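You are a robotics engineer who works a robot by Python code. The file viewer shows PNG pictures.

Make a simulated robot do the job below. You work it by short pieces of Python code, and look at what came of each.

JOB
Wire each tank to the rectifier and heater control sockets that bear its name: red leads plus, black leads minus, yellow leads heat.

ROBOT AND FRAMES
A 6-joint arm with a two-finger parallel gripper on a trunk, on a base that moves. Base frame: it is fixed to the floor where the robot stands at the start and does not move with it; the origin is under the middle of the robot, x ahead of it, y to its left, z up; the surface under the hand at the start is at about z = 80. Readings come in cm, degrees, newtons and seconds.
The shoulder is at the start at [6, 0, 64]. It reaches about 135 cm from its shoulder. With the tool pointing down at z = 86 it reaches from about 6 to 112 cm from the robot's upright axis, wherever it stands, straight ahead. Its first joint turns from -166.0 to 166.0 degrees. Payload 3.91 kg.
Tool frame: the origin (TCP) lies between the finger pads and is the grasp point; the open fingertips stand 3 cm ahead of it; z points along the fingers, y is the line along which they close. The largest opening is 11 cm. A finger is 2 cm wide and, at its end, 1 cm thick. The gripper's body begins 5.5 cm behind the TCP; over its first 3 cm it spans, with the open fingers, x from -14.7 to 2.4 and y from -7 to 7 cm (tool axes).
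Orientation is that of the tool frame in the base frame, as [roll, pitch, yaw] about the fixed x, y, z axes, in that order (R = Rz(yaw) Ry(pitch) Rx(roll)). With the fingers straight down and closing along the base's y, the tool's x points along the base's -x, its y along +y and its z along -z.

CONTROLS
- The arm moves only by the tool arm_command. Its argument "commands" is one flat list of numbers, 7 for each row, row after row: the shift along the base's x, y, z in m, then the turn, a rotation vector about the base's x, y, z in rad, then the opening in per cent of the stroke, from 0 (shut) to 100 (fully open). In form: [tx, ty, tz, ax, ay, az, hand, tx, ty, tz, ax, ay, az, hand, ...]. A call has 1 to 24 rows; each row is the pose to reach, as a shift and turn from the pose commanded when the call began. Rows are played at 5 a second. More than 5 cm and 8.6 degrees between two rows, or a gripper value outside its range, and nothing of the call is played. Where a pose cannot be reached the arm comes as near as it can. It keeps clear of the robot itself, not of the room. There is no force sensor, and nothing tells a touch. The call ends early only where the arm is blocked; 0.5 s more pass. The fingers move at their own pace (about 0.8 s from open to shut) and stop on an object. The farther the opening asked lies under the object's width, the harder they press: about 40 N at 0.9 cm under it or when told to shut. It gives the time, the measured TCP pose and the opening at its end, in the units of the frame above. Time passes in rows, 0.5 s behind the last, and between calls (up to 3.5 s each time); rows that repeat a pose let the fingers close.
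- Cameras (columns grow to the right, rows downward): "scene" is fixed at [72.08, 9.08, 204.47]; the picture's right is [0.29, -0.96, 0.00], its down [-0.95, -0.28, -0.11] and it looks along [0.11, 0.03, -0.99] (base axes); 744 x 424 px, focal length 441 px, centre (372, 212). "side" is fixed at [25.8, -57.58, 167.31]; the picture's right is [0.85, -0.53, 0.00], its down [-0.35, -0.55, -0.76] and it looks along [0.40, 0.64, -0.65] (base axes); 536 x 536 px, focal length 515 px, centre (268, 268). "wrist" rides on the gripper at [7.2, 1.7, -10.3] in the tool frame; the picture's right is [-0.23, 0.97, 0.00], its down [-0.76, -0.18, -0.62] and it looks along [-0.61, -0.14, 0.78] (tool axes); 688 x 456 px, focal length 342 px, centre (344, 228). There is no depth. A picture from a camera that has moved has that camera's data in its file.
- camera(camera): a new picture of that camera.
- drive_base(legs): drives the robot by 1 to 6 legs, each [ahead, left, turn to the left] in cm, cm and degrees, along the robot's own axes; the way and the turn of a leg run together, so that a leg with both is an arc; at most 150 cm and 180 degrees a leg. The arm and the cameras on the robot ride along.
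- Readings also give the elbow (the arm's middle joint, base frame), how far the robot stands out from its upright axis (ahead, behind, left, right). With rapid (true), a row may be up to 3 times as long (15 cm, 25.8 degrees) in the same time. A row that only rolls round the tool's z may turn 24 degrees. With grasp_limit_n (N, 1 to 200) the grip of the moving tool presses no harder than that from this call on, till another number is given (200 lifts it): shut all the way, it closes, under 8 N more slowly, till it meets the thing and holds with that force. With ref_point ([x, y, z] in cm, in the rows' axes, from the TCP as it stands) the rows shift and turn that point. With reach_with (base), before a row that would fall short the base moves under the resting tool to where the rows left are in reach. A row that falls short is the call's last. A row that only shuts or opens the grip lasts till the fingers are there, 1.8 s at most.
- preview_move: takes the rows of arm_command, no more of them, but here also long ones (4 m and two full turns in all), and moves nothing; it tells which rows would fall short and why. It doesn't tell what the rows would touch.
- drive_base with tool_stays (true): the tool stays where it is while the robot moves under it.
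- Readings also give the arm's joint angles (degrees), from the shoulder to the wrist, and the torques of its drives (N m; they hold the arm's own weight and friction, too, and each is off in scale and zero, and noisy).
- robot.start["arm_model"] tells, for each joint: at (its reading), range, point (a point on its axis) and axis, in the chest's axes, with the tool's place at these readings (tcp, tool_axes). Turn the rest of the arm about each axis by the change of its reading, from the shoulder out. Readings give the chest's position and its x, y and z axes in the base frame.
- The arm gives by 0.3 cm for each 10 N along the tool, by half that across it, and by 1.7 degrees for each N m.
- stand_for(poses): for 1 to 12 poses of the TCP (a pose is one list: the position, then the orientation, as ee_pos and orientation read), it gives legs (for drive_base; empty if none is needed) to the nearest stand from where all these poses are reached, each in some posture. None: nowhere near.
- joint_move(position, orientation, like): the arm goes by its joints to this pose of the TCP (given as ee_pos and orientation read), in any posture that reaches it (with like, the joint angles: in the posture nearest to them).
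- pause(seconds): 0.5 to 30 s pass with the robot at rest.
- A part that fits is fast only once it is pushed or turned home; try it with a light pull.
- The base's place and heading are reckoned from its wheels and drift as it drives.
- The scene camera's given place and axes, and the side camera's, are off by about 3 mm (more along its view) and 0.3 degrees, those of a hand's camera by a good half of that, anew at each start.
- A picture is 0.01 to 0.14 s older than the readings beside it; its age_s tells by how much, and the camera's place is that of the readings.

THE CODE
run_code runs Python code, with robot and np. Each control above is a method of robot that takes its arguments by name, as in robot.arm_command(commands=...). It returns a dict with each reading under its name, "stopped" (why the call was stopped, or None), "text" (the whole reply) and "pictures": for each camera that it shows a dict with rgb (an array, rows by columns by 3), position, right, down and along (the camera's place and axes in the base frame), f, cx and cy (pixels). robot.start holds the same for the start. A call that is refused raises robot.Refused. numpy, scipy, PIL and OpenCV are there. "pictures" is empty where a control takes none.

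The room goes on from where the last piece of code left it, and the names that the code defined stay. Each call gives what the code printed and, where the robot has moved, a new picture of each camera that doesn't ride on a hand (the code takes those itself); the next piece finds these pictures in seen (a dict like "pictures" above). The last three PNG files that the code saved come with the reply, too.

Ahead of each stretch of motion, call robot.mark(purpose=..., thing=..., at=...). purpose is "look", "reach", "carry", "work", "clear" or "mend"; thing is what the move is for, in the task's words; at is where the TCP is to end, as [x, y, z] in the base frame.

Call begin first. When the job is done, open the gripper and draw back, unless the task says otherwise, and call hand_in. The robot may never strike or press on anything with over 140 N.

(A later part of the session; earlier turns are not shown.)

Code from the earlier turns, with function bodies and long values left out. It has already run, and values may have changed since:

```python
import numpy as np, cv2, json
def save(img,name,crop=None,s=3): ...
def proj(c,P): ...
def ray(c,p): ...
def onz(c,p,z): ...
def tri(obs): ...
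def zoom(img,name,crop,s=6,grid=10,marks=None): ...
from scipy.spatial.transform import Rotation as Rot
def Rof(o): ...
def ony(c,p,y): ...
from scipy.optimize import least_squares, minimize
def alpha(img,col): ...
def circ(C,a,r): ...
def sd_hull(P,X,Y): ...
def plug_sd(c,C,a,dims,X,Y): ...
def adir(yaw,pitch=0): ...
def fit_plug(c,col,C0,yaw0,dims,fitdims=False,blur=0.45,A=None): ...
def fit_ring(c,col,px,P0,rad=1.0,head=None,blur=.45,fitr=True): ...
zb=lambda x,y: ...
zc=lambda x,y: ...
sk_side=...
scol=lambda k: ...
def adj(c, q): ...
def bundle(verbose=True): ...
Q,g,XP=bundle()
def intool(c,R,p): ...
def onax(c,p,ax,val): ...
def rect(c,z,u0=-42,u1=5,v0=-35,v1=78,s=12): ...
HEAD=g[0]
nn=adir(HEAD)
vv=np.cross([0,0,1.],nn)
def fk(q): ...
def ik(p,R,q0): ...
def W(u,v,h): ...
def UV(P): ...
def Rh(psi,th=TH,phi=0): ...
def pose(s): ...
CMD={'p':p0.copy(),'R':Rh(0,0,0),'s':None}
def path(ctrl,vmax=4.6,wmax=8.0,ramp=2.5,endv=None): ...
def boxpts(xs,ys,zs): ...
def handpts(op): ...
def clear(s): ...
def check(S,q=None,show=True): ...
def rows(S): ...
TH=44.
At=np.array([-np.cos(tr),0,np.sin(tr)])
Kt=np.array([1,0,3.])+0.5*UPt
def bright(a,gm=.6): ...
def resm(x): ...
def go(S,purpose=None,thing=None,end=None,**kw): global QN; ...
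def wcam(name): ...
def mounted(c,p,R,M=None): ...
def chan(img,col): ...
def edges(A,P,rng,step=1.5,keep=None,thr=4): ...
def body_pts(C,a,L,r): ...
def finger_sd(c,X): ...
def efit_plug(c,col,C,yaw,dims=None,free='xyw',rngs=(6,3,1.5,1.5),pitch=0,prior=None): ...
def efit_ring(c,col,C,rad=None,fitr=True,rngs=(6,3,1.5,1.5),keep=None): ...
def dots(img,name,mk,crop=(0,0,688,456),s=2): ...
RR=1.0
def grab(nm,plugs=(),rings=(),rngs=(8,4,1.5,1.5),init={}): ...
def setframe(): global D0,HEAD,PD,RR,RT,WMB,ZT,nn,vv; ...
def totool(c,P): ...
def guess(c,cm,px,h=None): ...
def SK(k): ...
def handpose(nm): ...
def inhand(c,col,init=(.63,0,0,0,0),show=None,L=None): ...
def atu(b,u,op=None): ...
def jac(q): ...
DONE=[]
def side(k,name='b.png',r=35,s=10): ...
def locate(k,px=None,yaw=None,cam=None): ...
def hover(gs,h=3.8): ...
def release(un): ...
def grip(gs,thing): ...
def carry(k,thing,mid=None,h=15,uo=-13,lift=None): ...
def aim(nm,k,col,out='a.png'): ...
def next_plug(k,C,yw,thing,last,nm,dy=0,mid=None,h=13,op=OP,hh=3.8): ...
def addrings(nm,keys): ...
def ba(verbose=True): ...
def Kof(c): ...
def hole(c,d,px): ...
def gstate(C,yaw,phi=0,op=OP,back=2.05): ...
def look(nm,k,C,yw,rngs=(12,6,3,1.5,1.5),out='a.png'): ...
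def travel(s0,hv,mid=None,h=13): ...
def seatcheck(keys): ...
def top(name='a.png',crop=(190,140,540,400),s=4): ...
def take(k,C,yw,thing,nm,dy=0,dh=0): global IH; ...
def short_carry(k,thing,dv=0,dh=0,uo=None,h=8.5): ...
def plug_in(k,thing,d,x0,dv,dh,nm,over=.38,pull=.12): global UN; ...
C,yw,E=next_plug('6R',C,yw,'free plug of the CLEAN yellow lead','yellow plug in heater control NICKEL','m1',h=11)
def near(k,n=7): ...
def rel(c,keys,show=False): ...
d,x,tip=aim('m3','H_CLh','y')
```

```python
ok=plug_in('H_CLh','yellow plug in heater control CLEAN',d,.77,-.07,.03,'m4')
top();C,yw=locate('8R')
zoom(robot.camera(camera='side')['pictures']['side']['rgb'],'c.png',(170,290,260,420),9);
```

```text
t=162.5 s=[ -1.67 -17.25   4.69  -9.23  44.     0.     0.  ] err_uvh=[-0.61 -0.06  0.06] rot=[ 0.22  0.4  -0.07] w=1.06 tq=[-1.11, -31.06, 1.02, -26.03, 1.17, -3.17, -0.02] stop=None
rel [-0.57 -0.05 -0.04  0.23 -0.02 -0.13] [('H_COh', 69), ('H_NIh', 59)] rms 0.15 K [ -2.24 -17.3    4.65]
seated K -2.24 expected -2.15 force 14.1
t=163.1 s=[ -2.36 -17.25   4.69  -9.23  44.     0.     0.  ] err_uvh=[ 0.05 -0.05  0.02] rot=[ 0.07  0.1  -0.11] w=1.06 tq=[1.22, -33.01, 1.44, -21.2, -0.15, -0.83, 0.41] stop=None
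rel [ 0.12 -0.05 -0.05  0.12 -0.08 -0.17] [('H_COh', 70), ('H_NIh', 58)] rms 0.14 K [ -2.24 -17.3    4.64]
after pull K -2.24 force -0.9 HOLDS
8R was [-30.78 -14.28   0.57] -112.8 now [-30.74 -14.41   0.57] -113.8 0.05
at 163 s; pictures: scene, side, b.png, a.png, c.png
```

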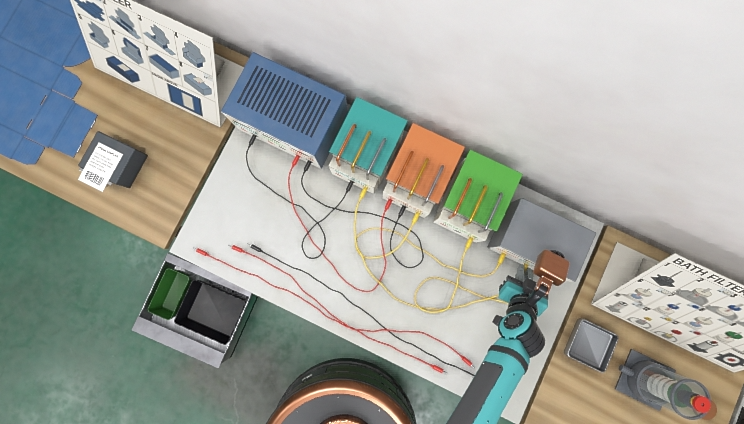

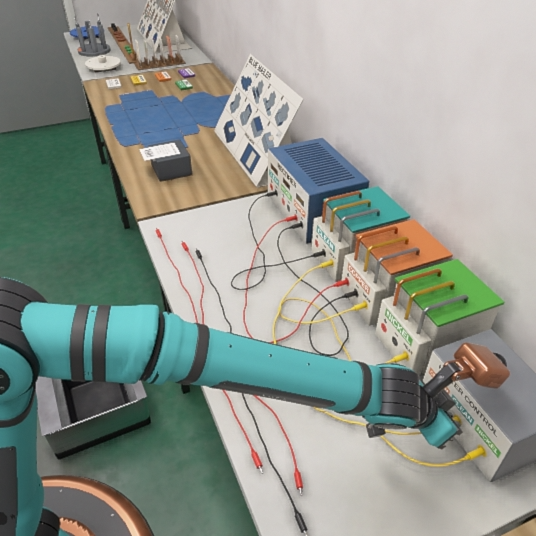

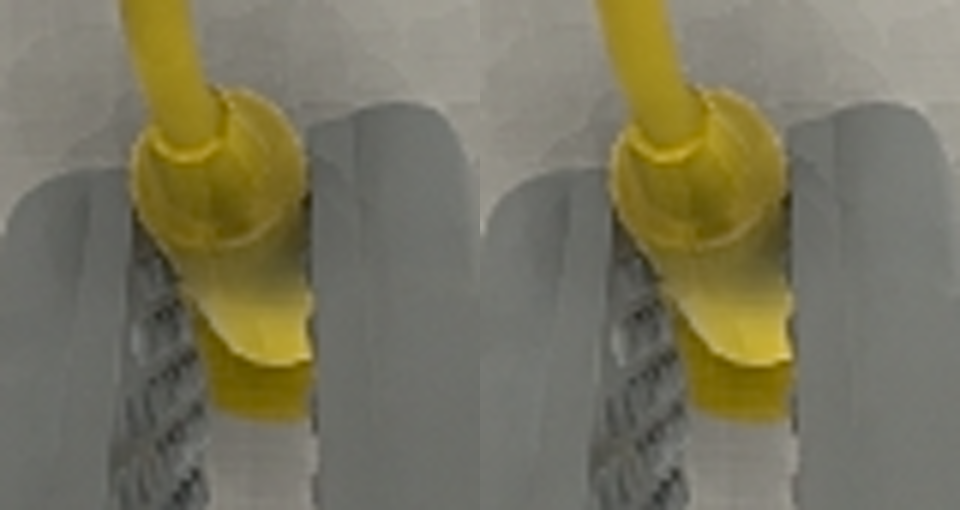

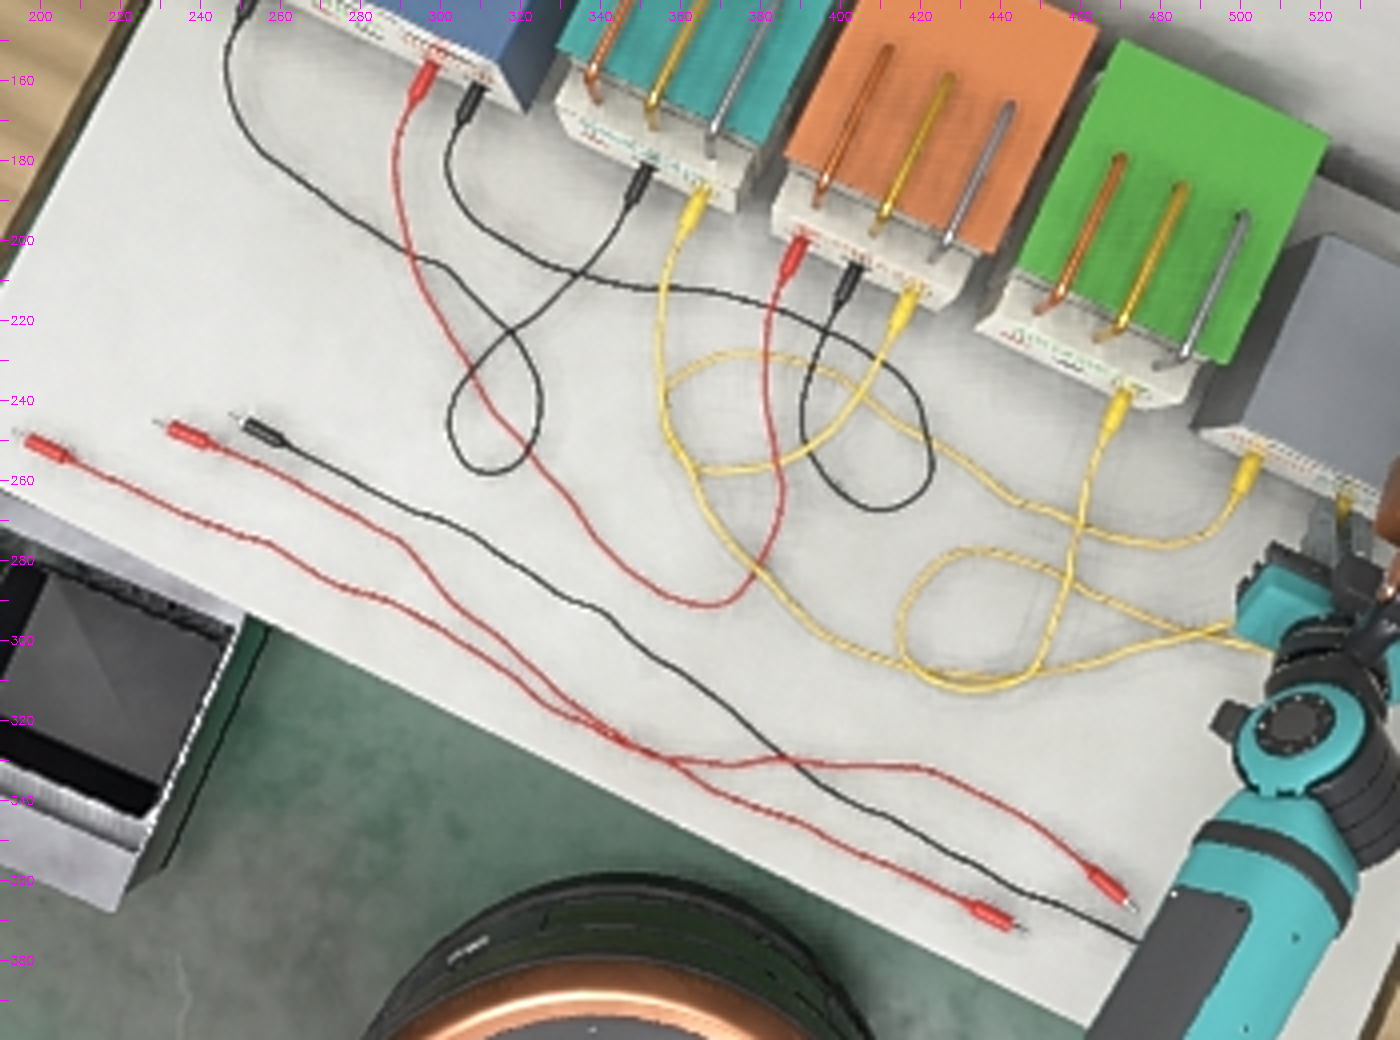

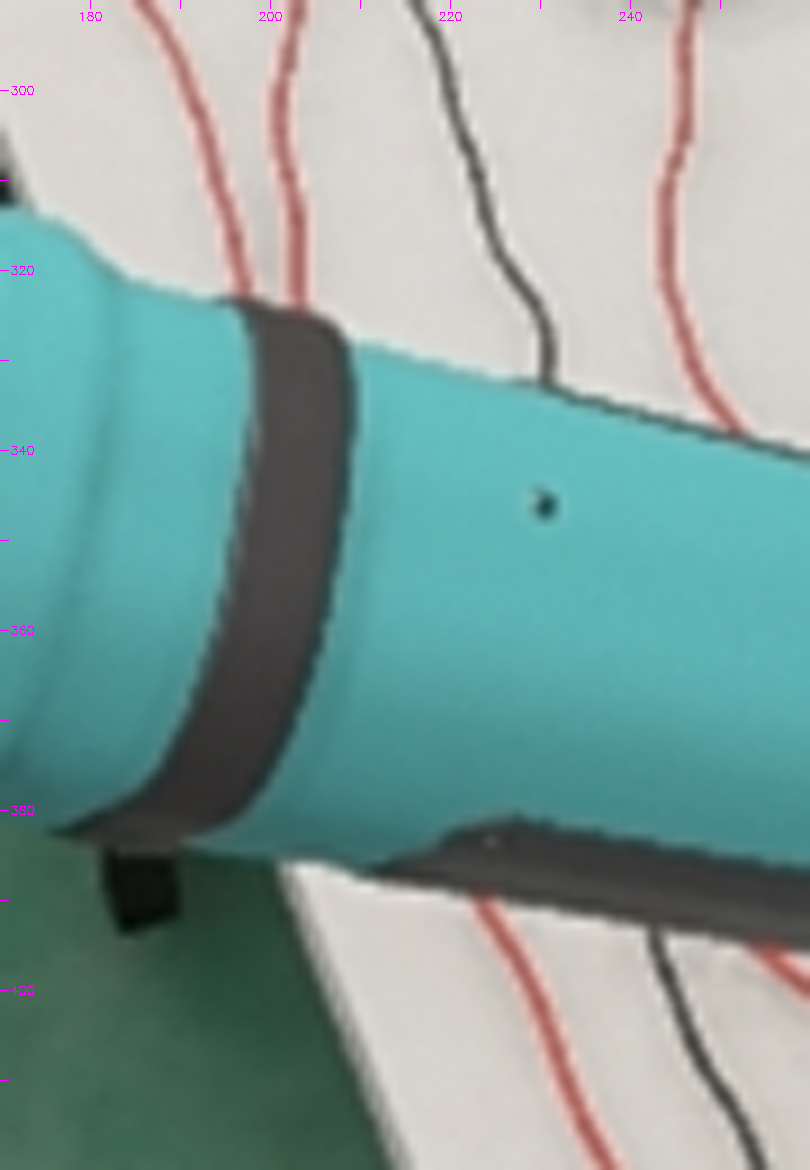

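```python
C,yw,E=next_plug('8R',C,yw,'right plug of the second red lead','yellow plug in heater control CLEAN','n1',h=12,op=19)
```

```text
16 rows; q [  8.   0. 119. -43.  79. 121.] min [  8.  -2. 105. -43.  24. -38.] max [ 25.  10. 119.  29.  80. 121.] step [ 2.  3.  2. 13.  5. 19.] 
  clear(box,table) {'finger': (1.29, 3.3), 'body': (6.0, 8.3), 'copper': (7.18, 18.1), 'cam': (15.52, 7.02), 'wrist': (10.61, 11.29)}
t=163.8 s=[ -2.16 -17.25   4.69  -9.23  44.     0.    23.  ] err_uvh=[-0.14 -0.07  0.02] rot=[ 0.14  0.1  -0.04] w=2.56 tq=[0.02, -33.37, 1.41, -21.44, 0.29, -0.83, 0.17] stop=None
t=167.6 s=[ -30.45  -13.28    3.8  -113.77   44.      0.     19.  ] err_uvh=[-0.06  0.05  0.08] rot=[-0.18  0.12 -0.2 ] w=2.16 tq=[0.31, -22.2, 1.47, -19.28, -0.8, 0.51, 0.13] stop=None
8R fit [-30.68 -14.28   0.64] -114.2 (0.28, 73, 73) shift [0.06 0.13 0.  ]
   free [-30.69 -14.34   0.65] [-114.62   -1.77] (0.15, 72, 72)
at 168 s; pictures: scene, side, a.png
```

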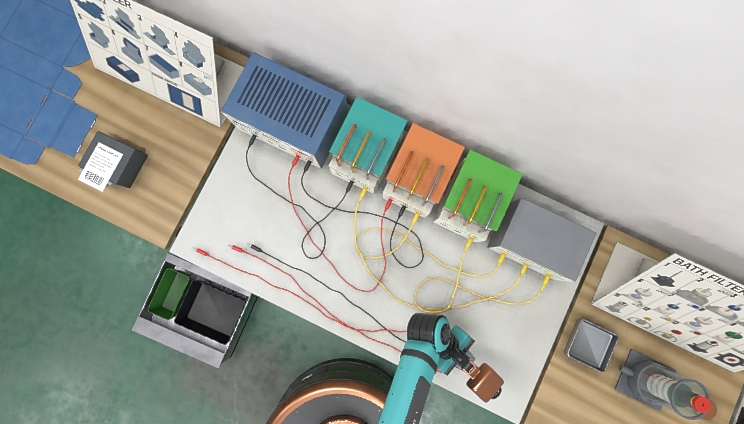

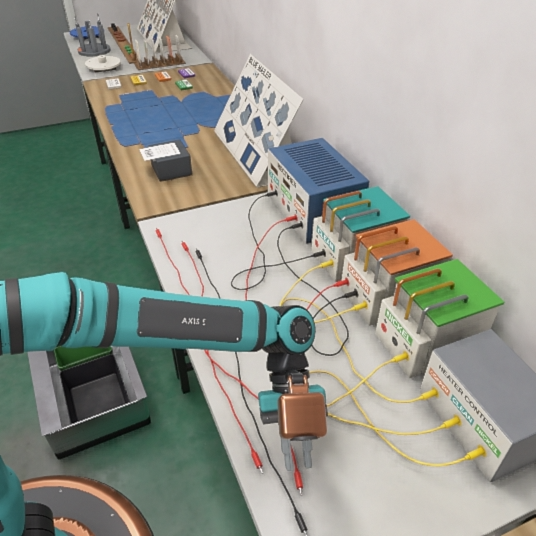

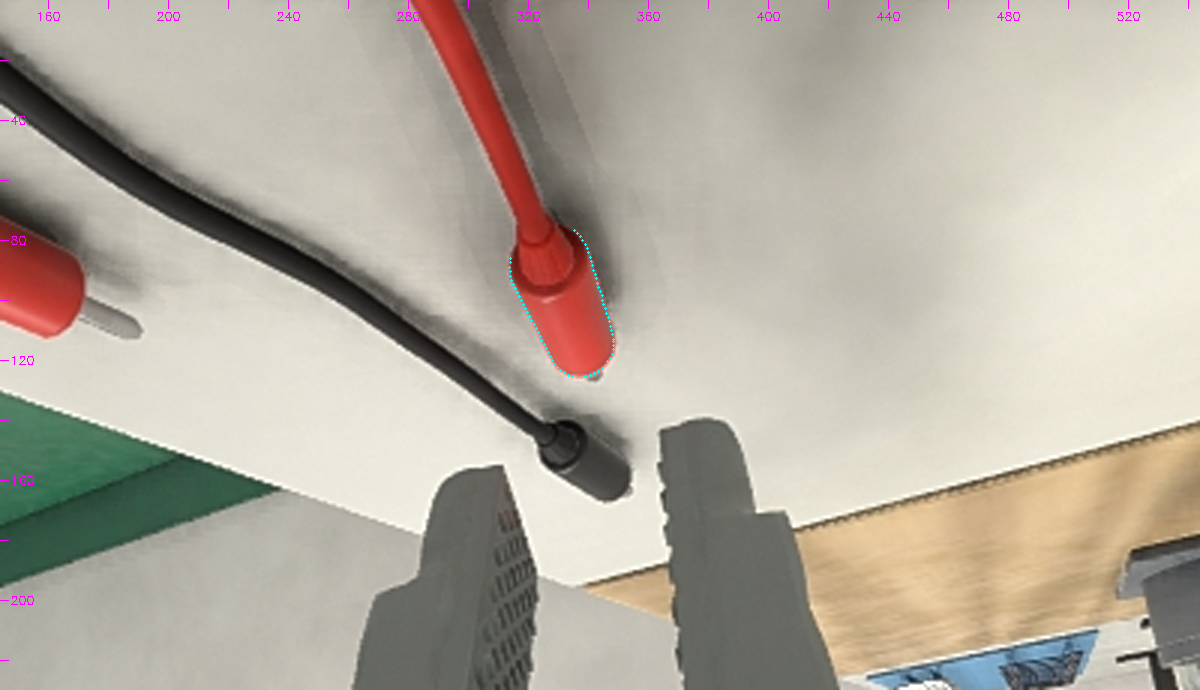

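```python
take('8R',C+adir(yw)*.15,yw,'right plug of the second red lead','n2',dh=-.02)
DV=.05
carry('T_NI+','red lead to NICKEL tank plus',lift=[1,0,7,5,-2,0,0],mid=[[-17,-4,14,-50,32,0,0]])
d,x,tip=aim('n3','T_NI+','r')
```

```text
5 rows; q [  9.   2. 121. -44.  77. 123.] min [  8.  -0. 119. -44.  77. 121.] max [  9.   2. 121. -43.  79. 123.] step [0. 1. 1. 0. 1. 1.] 
  clear(box,table) {'finger': (26.52, 0.12), 'body': (22.55, 5.12), 'copper': (25.49, 14.92), 'cam': (23.28, 3.84), 'wrist': (20.96, 8.11)}
t=169.3 s=[ -30.54  -13.78    0.62 -114.24   44.      0.      0.  ] err_uvh=[-0.05 -0.11 -0.11] rot=[-0.14  0.26 -0.06] w=1.04 tq=[-0.35, -24.19, 1.47, -18.81, -0.79, 0.66, 0.17] stop=None
in hand [ 0.61  0.01  0.03 -0.7  -0.06] tip(a,y,up) [ 3.5  -0.03  0.03] n 43 rms 0.25346765411059063
17 rows; q [  3.   6. 111. -13.  19.  16.] min [  3.  -4. 111. -44.  19.  16.] max [  9.   6. 121. -13.  77. 123.] step [ 1.  3.  2.  6.  7. 10.] 
  clear(box,table) {'finger': (3.16, 1.29), 'body': (8.11, 6.33), 'copper': (2.94, 16.07), 'cam': (17.45, 5.1), 'wrist': (11.93, 9.35)}
t=173.2 s=[-4.6   7.49  4.63 -9.23 44.    0.    0.  ] err_uvh=[-0.09 -0.04  0.03] rot=[-0.   -0.    0.13] w=1.05 tq=[-0.57, -29.49, 1.56, -22.11, -0.06, -1.08, 0.24] stop=None
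rel [-0.04  0.08 -0.01 -0.02 -0.14  0.04] [('T_NI-', 37), ('T_COh', 61), ('T_NIh', 50), ('T_CO-', 66), ('T_CO+', 43), ('H_COh', 46)] rms 0.14 K [-4.64  7.56  4.62]
in hand [ 0.62 -0.    0.03 -1.58 -0.16] tip(a,y,up) [ 3.5  -0.08  0.02] n 31 rms 0.3467260168667381
socket [-0.    7.44  4.63] K offset [ 0.13 -0.01] tip offset [0.04 0.01]
at 173 s; pictures: scene, side, c.png, a.png
```

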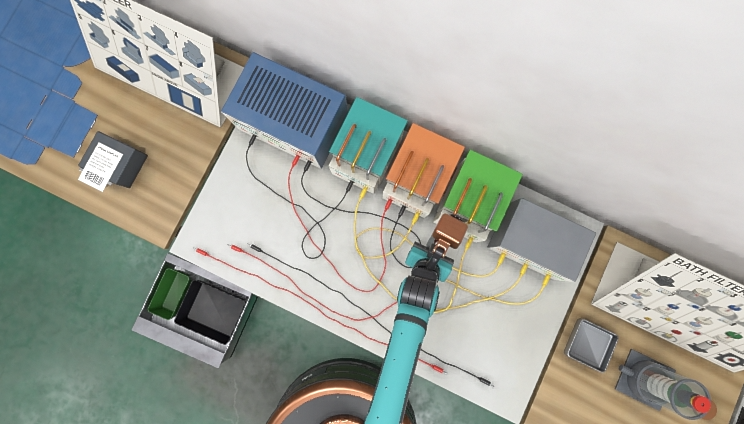

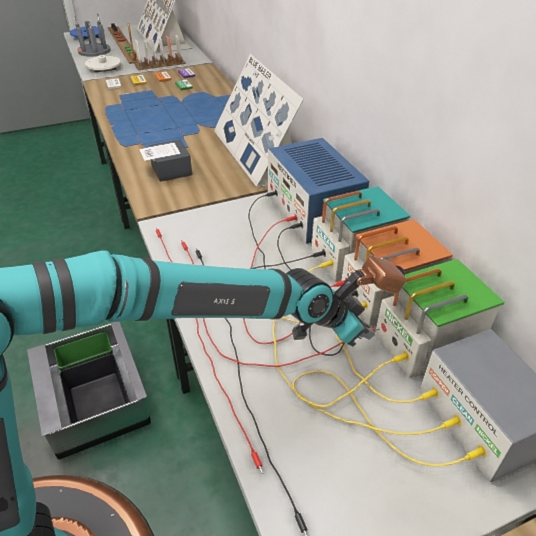

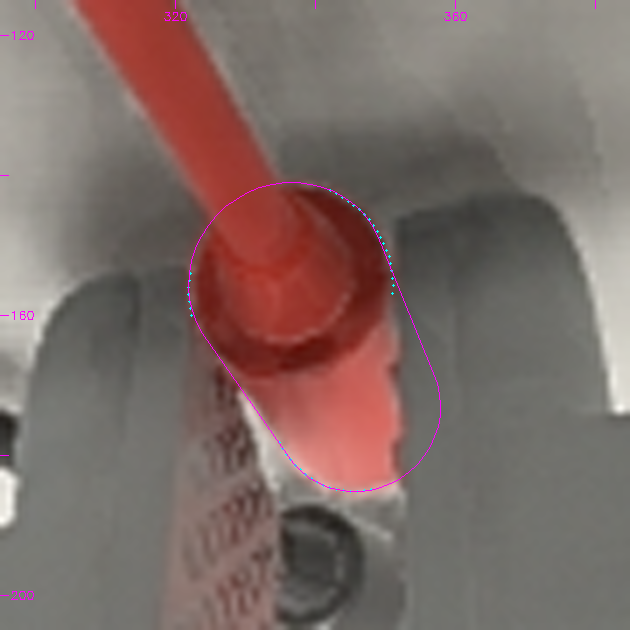

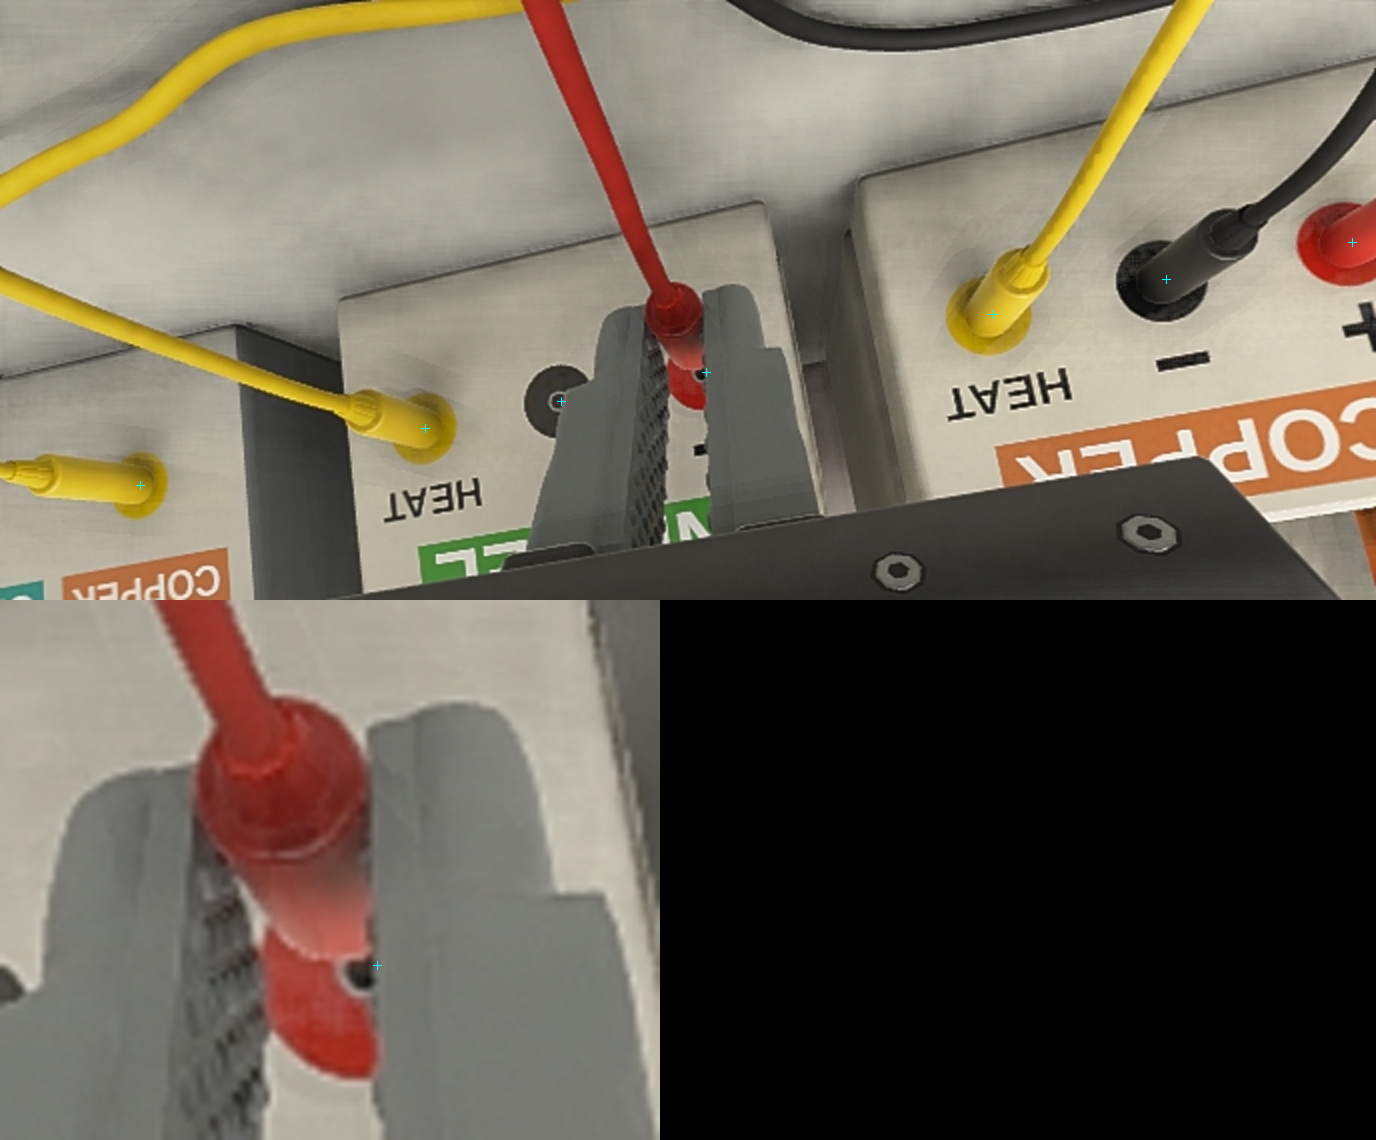

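```python
ok=plug_in('T_NI+','red plug in NICKEL tank plus',d,.82,-.1,.01,'n4')
top();C,yw=locate('8L');locate('7L',(255.5,248),80);
```

```text
t=175.2 s=[-1.78  7.39  4.64 -9.23 44.    0.    0.  ] err_uvh=[-0.39  0.01  0.18] rot=[0.07 0.4  0.09] w=1.04 tq=[2.2, -27.95, 1.48, -24.78, -0.12, -2.66, 0.18] stop=None
rel [-0.47  0.07  0.05  0.02 -0.01  0.04] [('T_NI-', 68), ('T_COh', 71), ('T_NIh', 57), ('T_CO-', 78), ('H_COh', 51)] rms 0.15 K [-2.25  7.46  4.69]
seated K -2.25 expected -2.2 force 8.2
t=175.9 s=[-2.37  7.39  4.64 -9.23 44.    0.    0.  ] err_uvh=[ 0.18 -0.01  0.14] rot=[ 0.07 -0.2   0.09] w=1.04 tq=[0.65, -31.2, 1.89, -19.0, 0.17, 0.06, 0.07] stop=None
rel [ 0.11  0.07  0.04  0.08 -0.25  0.11] [('T_NI-', 68), ('T_COh', 71), ('T_NIh', 57), ('T_CO-', 77), ('H_COh', 41)] rms 0.16 K [-2.26  7.46  4.68]
after pull K -2.26 force -7.8 HOLDS
8L was [-30.82  56.47   0.57] 83.8 now [-30.85  56.75   0.57] 83.4 0.06
7L was [-28.36  51.29   0.57] 76.1 now [-28.36  51.86   0.57] 78.2 0.19
at 176 s; pictures: scene, side, b.png, a.png
```

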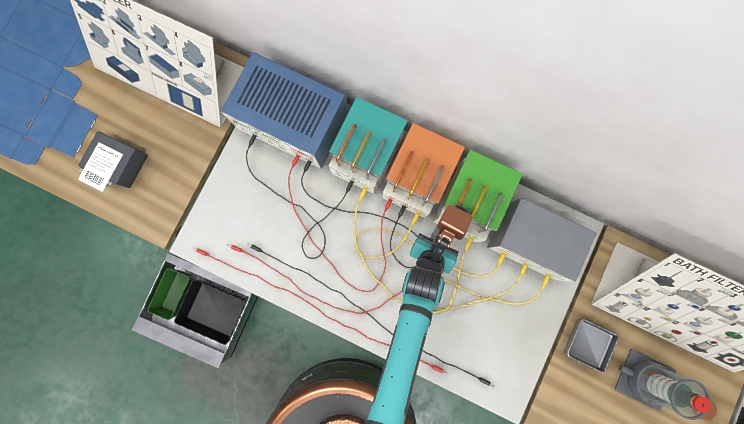

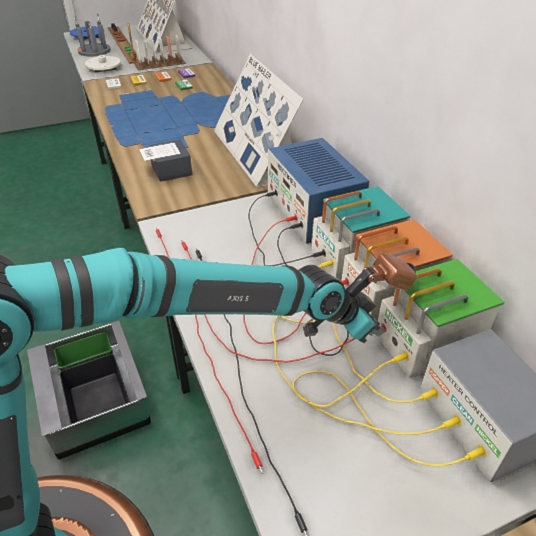

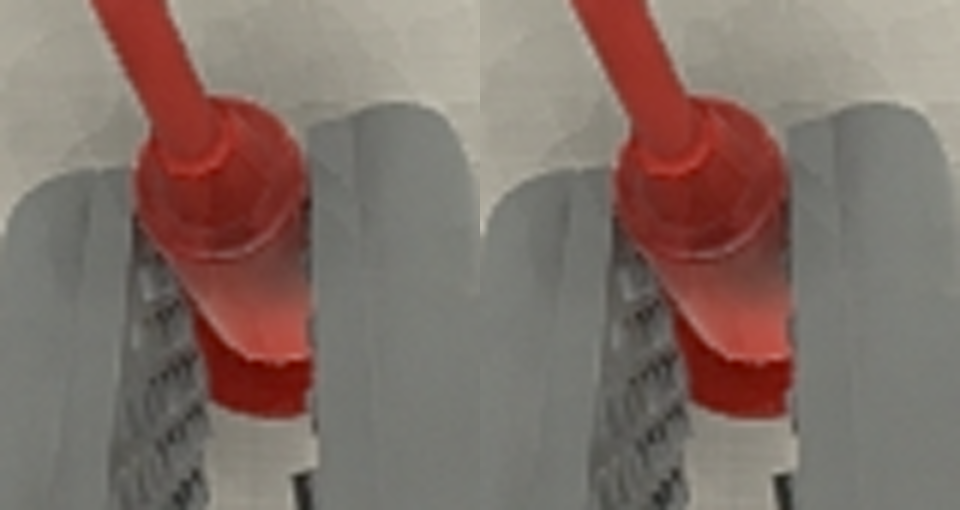

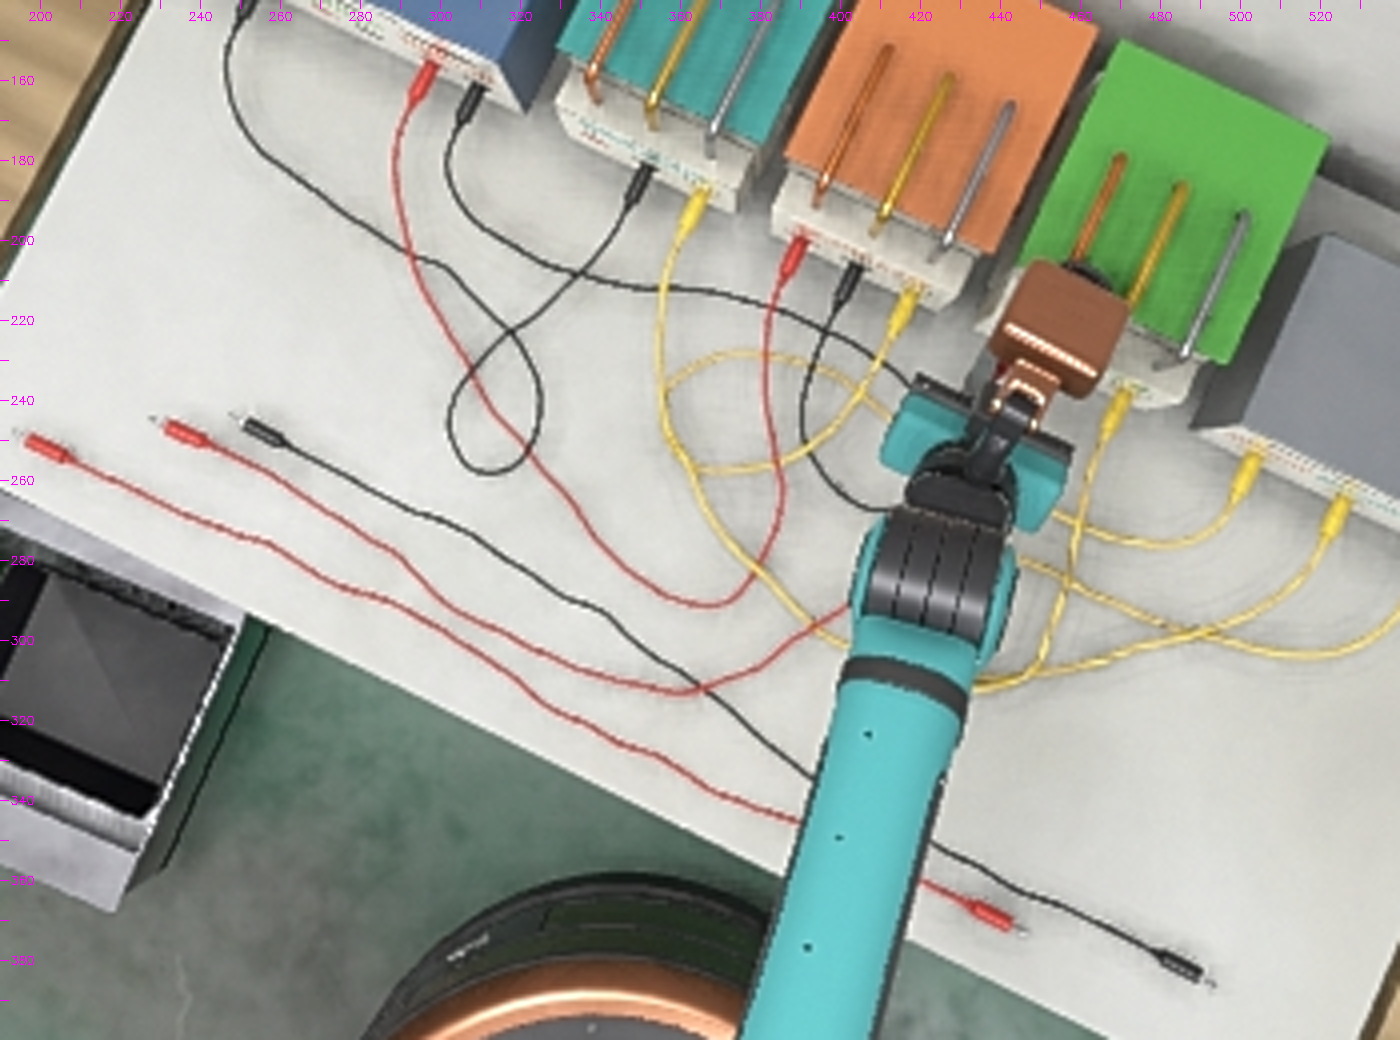

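```python
C,yw,E=next_plug('8L',C,yw,'free plug of the NICKEL red lead','red plug in NICKEL tank plus','o1',h=15,op=19)
```

```text
16 rows; q [-28.   9. 108.  51.  47. -87.] min [-28.   1. 106. -11.  20. -87.] max [  4.   9. 109.  51.  48.  15.] step [3. 2. 1. 7. 4. 9.] 
  clear(box,table) {'finger': (1.25, 3.3), 'body': (6.53, 8.3), 'copper': (2.16, 18.1), 'cam': (15.5, 7.02), 'wrist': (9.93, 11.29)}
t=176.7 s=[-2.17  7.39  4.64 -9.23 44.    0.   23.  ] err_uvh=[ 0.06 -0.04 -0.02] rot=[-0.07  0.1   0.06] w=2.54 tq=[0.28, -32.15, 1.19, -21.54, -0.04, -1.19, 0.21] stop=None
t=181.0 s=[-30.79  55.59   3.8   83.41  44.     0.    19.  ] err_uvh=[-0.08  0.05  0.05] rot=[-0.    0.07 -0.04] w=2.07 tq=[0.39, -32.64, 1.59, -21.46, 0.82, -0.01, 0.21] stop=None
8L fit [-30.92  56.77   0.64] 83.1 (0.16, 72, 72) shift [-0.07  0.02  0.  ]
   free [-30.93  56.67   0.7 ] [83.01 -0.68] (0.14, 72, 72)
at 181 s; pictures: scene, side, a.png
```

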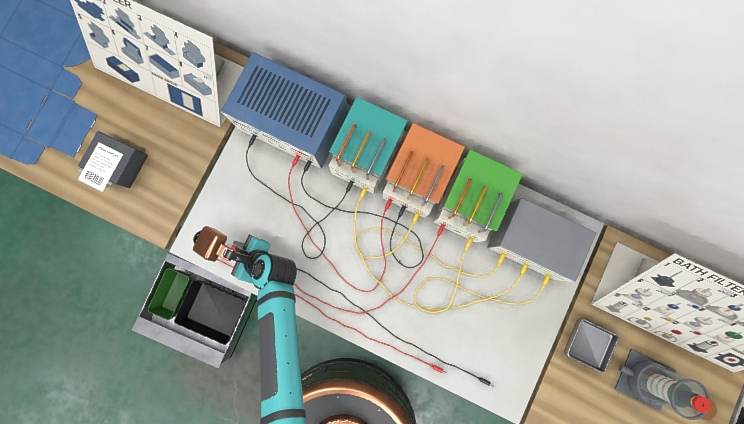

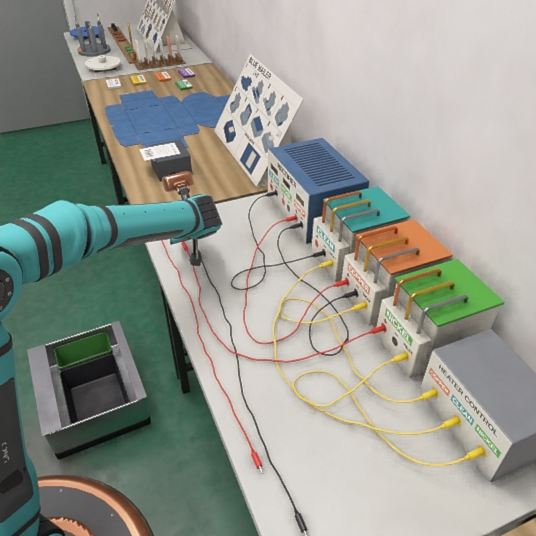

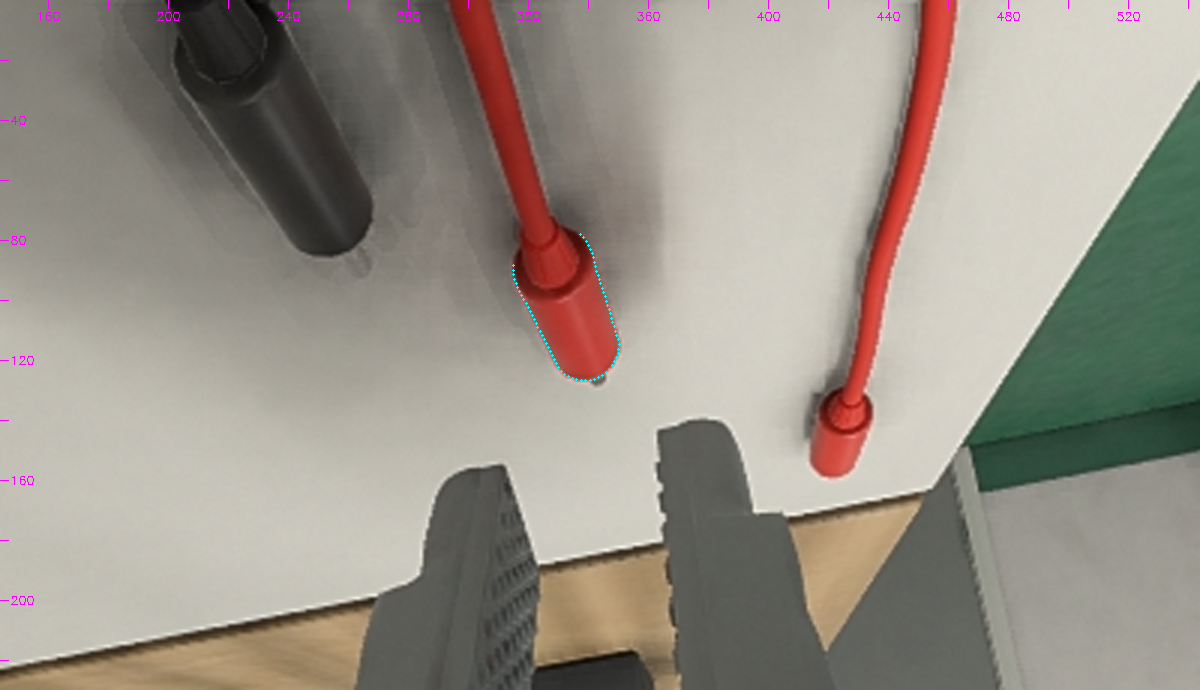

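```python
take('8L',C+adir(yw)*.1,yw,'free plug of the NICKEL red lead','o2',dh=-.01)
t=SK('R_NI+');s0=CMD['s'].copy();e=np.array([-4.6,t[1]-.0,t[2]+.08,HEAD,TH,0,0])
S=path([s0,s0+[0,1,11,-5,-3,0,0],[-22,62,19,35,32,0,0],e+[-6,0,7,0,0,0,0],e+[-2,0,0,0,0,0,0],e],endv=3.5,vmax=4.2);check(S)
go(S,'carry','red lead to rectifier NICKEL plus',end=atu(e,-2))
d,x,tip=aim('o3','R_NI+','r')
```

```text
5 rows; q [-28.  10. 110.  54.  45. -90.] min [-28.   9. 108.  51.  45. -90.] max [-28.  10. 110.  54.  47. -86.] step [0. 1. 1. 1. 1. 1.] 
  clear(box,table) {'finger': (28.02, 0.13), 'body': (24.83, 5.13), 'copper': (26.76, 14.93), 'cam': (30.31, 3.85), 'wrist': (24.16, 8.12)}
t=182.7 s=[-30.9   56.21   0.63  83.12  44.     0.     0.  ] err_uvh=[-0.07  0.06 -0.04] rot=[-0.01  0.14  0.32] w=1.02 tq=[-0.26, -32.2, 1.91, -20.32, 0.9, 0.01, 0.28] stop=None
in hand [ 0.44  0.02  0.01 -0.64 -0.09] tip(a,y,up) [ 3.33 -0.01  0.01] n 47 rms 0.34968174283892156
17 rows; q [-35.  28.  80. -42.  46.  67.] min [-37.   8.  80. -43.  42. -90.] max [-28.  28. 110.  54.  47.  68.] step [ 1.  3.  4.  9.  1. 15.] 
  clear(box,table) {'finger': (3.16, 1.18), 'body': (7.92, 6.21), 'copper': (3.37, 15.96), 'cam': (17.45, 4.98), 'wrist': (10.87, 9.23)}
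t=186.7 s=[-4.6  60.58  4.71 -9.23 44.    0.    0.  ] err_uvh=[-0.01 -0.05  0.08] rot=[0.07 0.1  0.19] w=1.06 tq=[0.2, -49.59, 1.07, -22.43, -0.82, -0.55, 0.16] stop=None
rel [-0.14  0.07  0.03  0.04  0.02  0.2 ] [('R_NI-', 27), ('R_CL-', 58), ('R_CO+', 49), ('R_CL+', 86), ('R_CO-', 30), ('T_CL+', 64)] rms 0.13 K [-4.74 60.64  4.74]
in hand [ 0.49 -0.01 -0.01 -1.54 -0.26] tip(a,y,up) [ 3.37 -0.09 -0.02] n 36 rms 0.34497790297361813
socket [-0.   60.58  4.63] K offset [0.07 0.11] tip offset [-0.03  0.08]
at 187 s; pictures: scene, side, c.png, a.png
```

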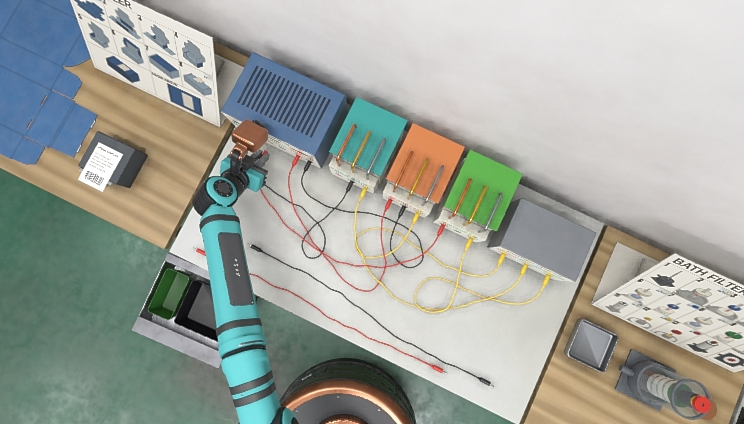

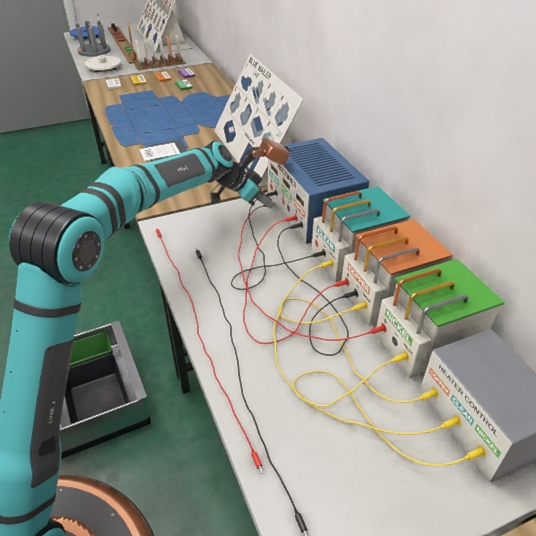

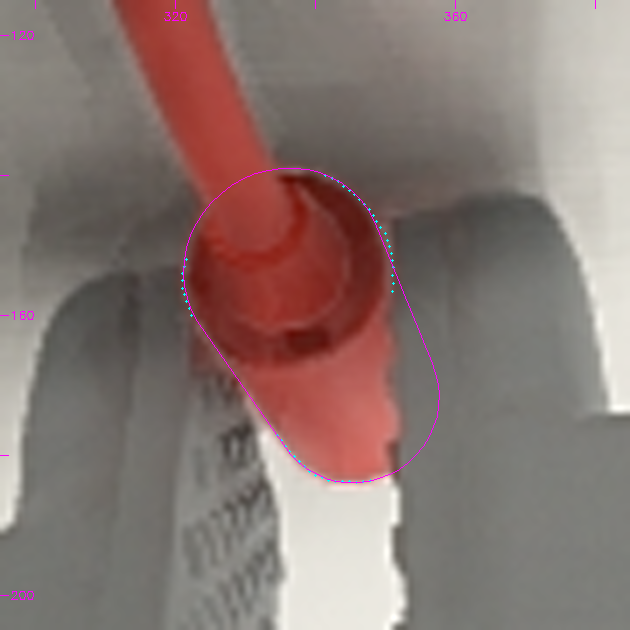

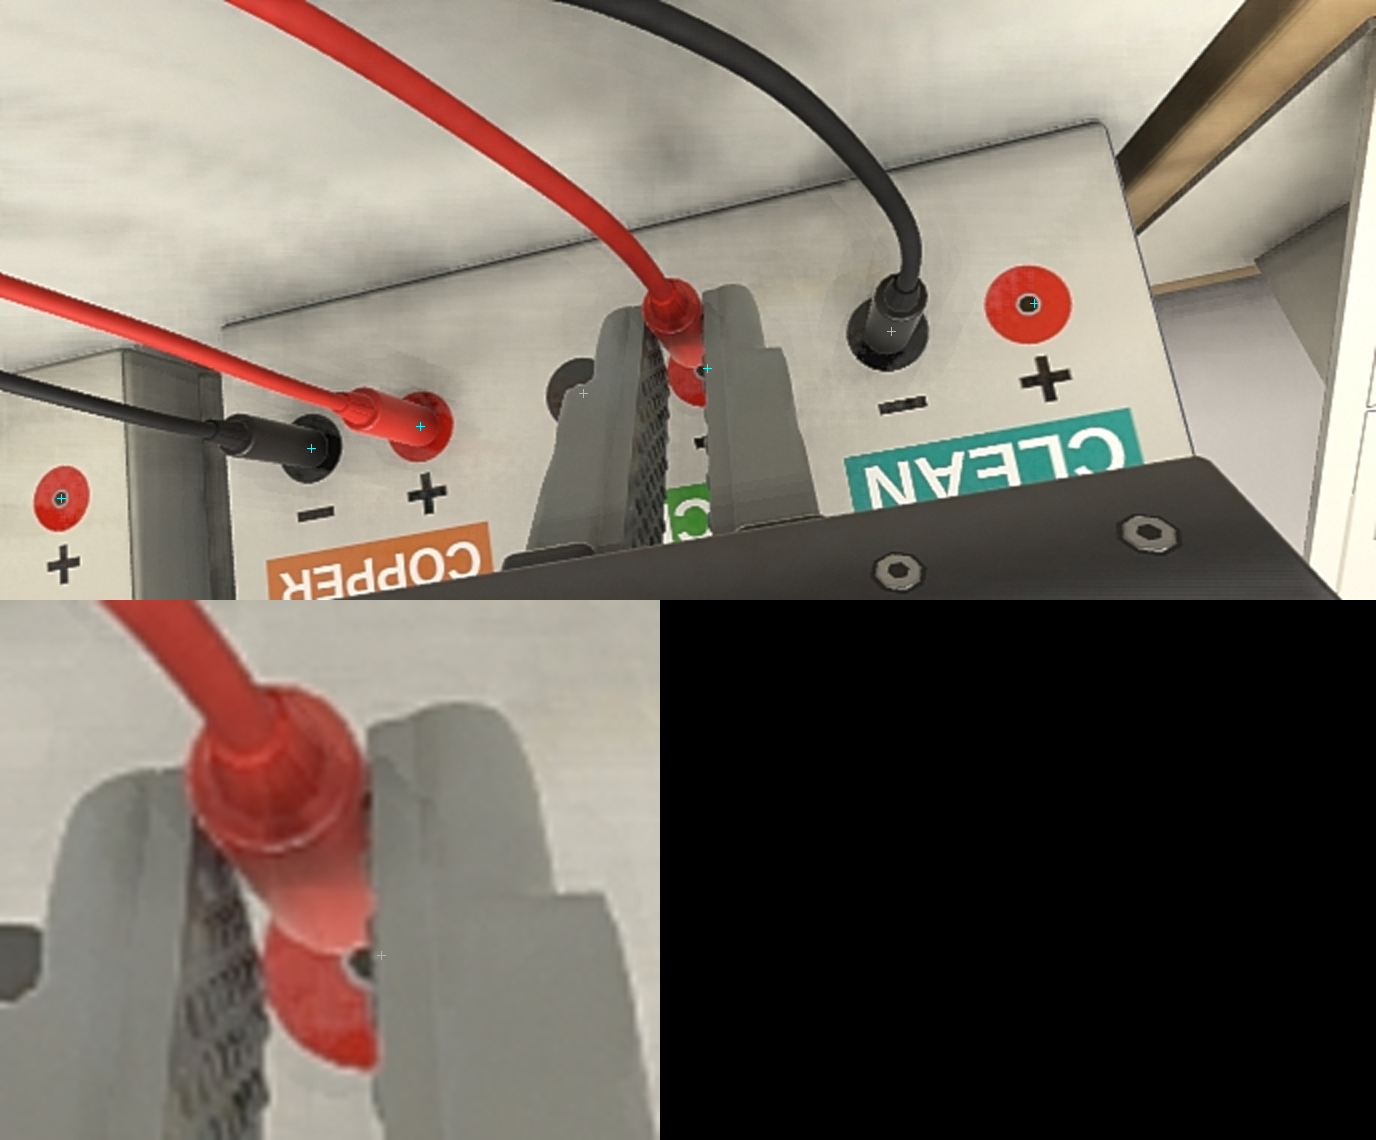

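```python
ok=plug_in('R_NI+','red plug in rectifier NICKEL plus',d,.66,-.04,-.07,'o4')
top();C,yw=locate('7R',(485.5,381.5),-100)
```

```text
t=188.6 s=[-1.52 60.54  4.64 -9.23 44.    0.    0.  ] err_uvh=[-0.47 -0.16  0.16] rot=[-0.22  0.6  -0.08] w=1.06 tq=[6.15, -47.84, 1.55, -25.34, -1.77, -2.12, 0.15] stop=None
rel [-0.57  0.05  0.09 -0.05  0.03  0.15] [('R_NI-', 60), ('R_CL-', 69), ('R_CO+', 57), ('R_CL+', 102), ('R_CO-', 32)] rms 0.15 K [-2.09 60.59  4.73]
seated K -2.09 expected -2.04 force 16.5
t=189.3 s=[-2.21 60.54  4.64 -9.23 44.    0.    0.  ] err_uvh=[ 0.2  -0.17  0.11] rot=[ 0.   -0.1   0.13] w=1.06 tq=[-1.39, -48.7, 1.13, -19.97, -0.03, 0.01, 0.11] stop=None
rel [ 0.12  0.05  0.07  0.09 -0.26  0.22] [('R_NI-', 61), ('R_CL-', 68), ('R_CO+', 57), ('R_CL+', 101), ('R_CO-', 34)] rms 0.15 K [-2.1  60.59  4.71]
after pull K -2.1 force -10.7 HOLDS
7R was [-33.33 -20.84   0.57] -103.1 now [-33.41 -21.09   0.57] -100.6 0.17
at 189 s; pictures: scene, side, b.png, a.png
```

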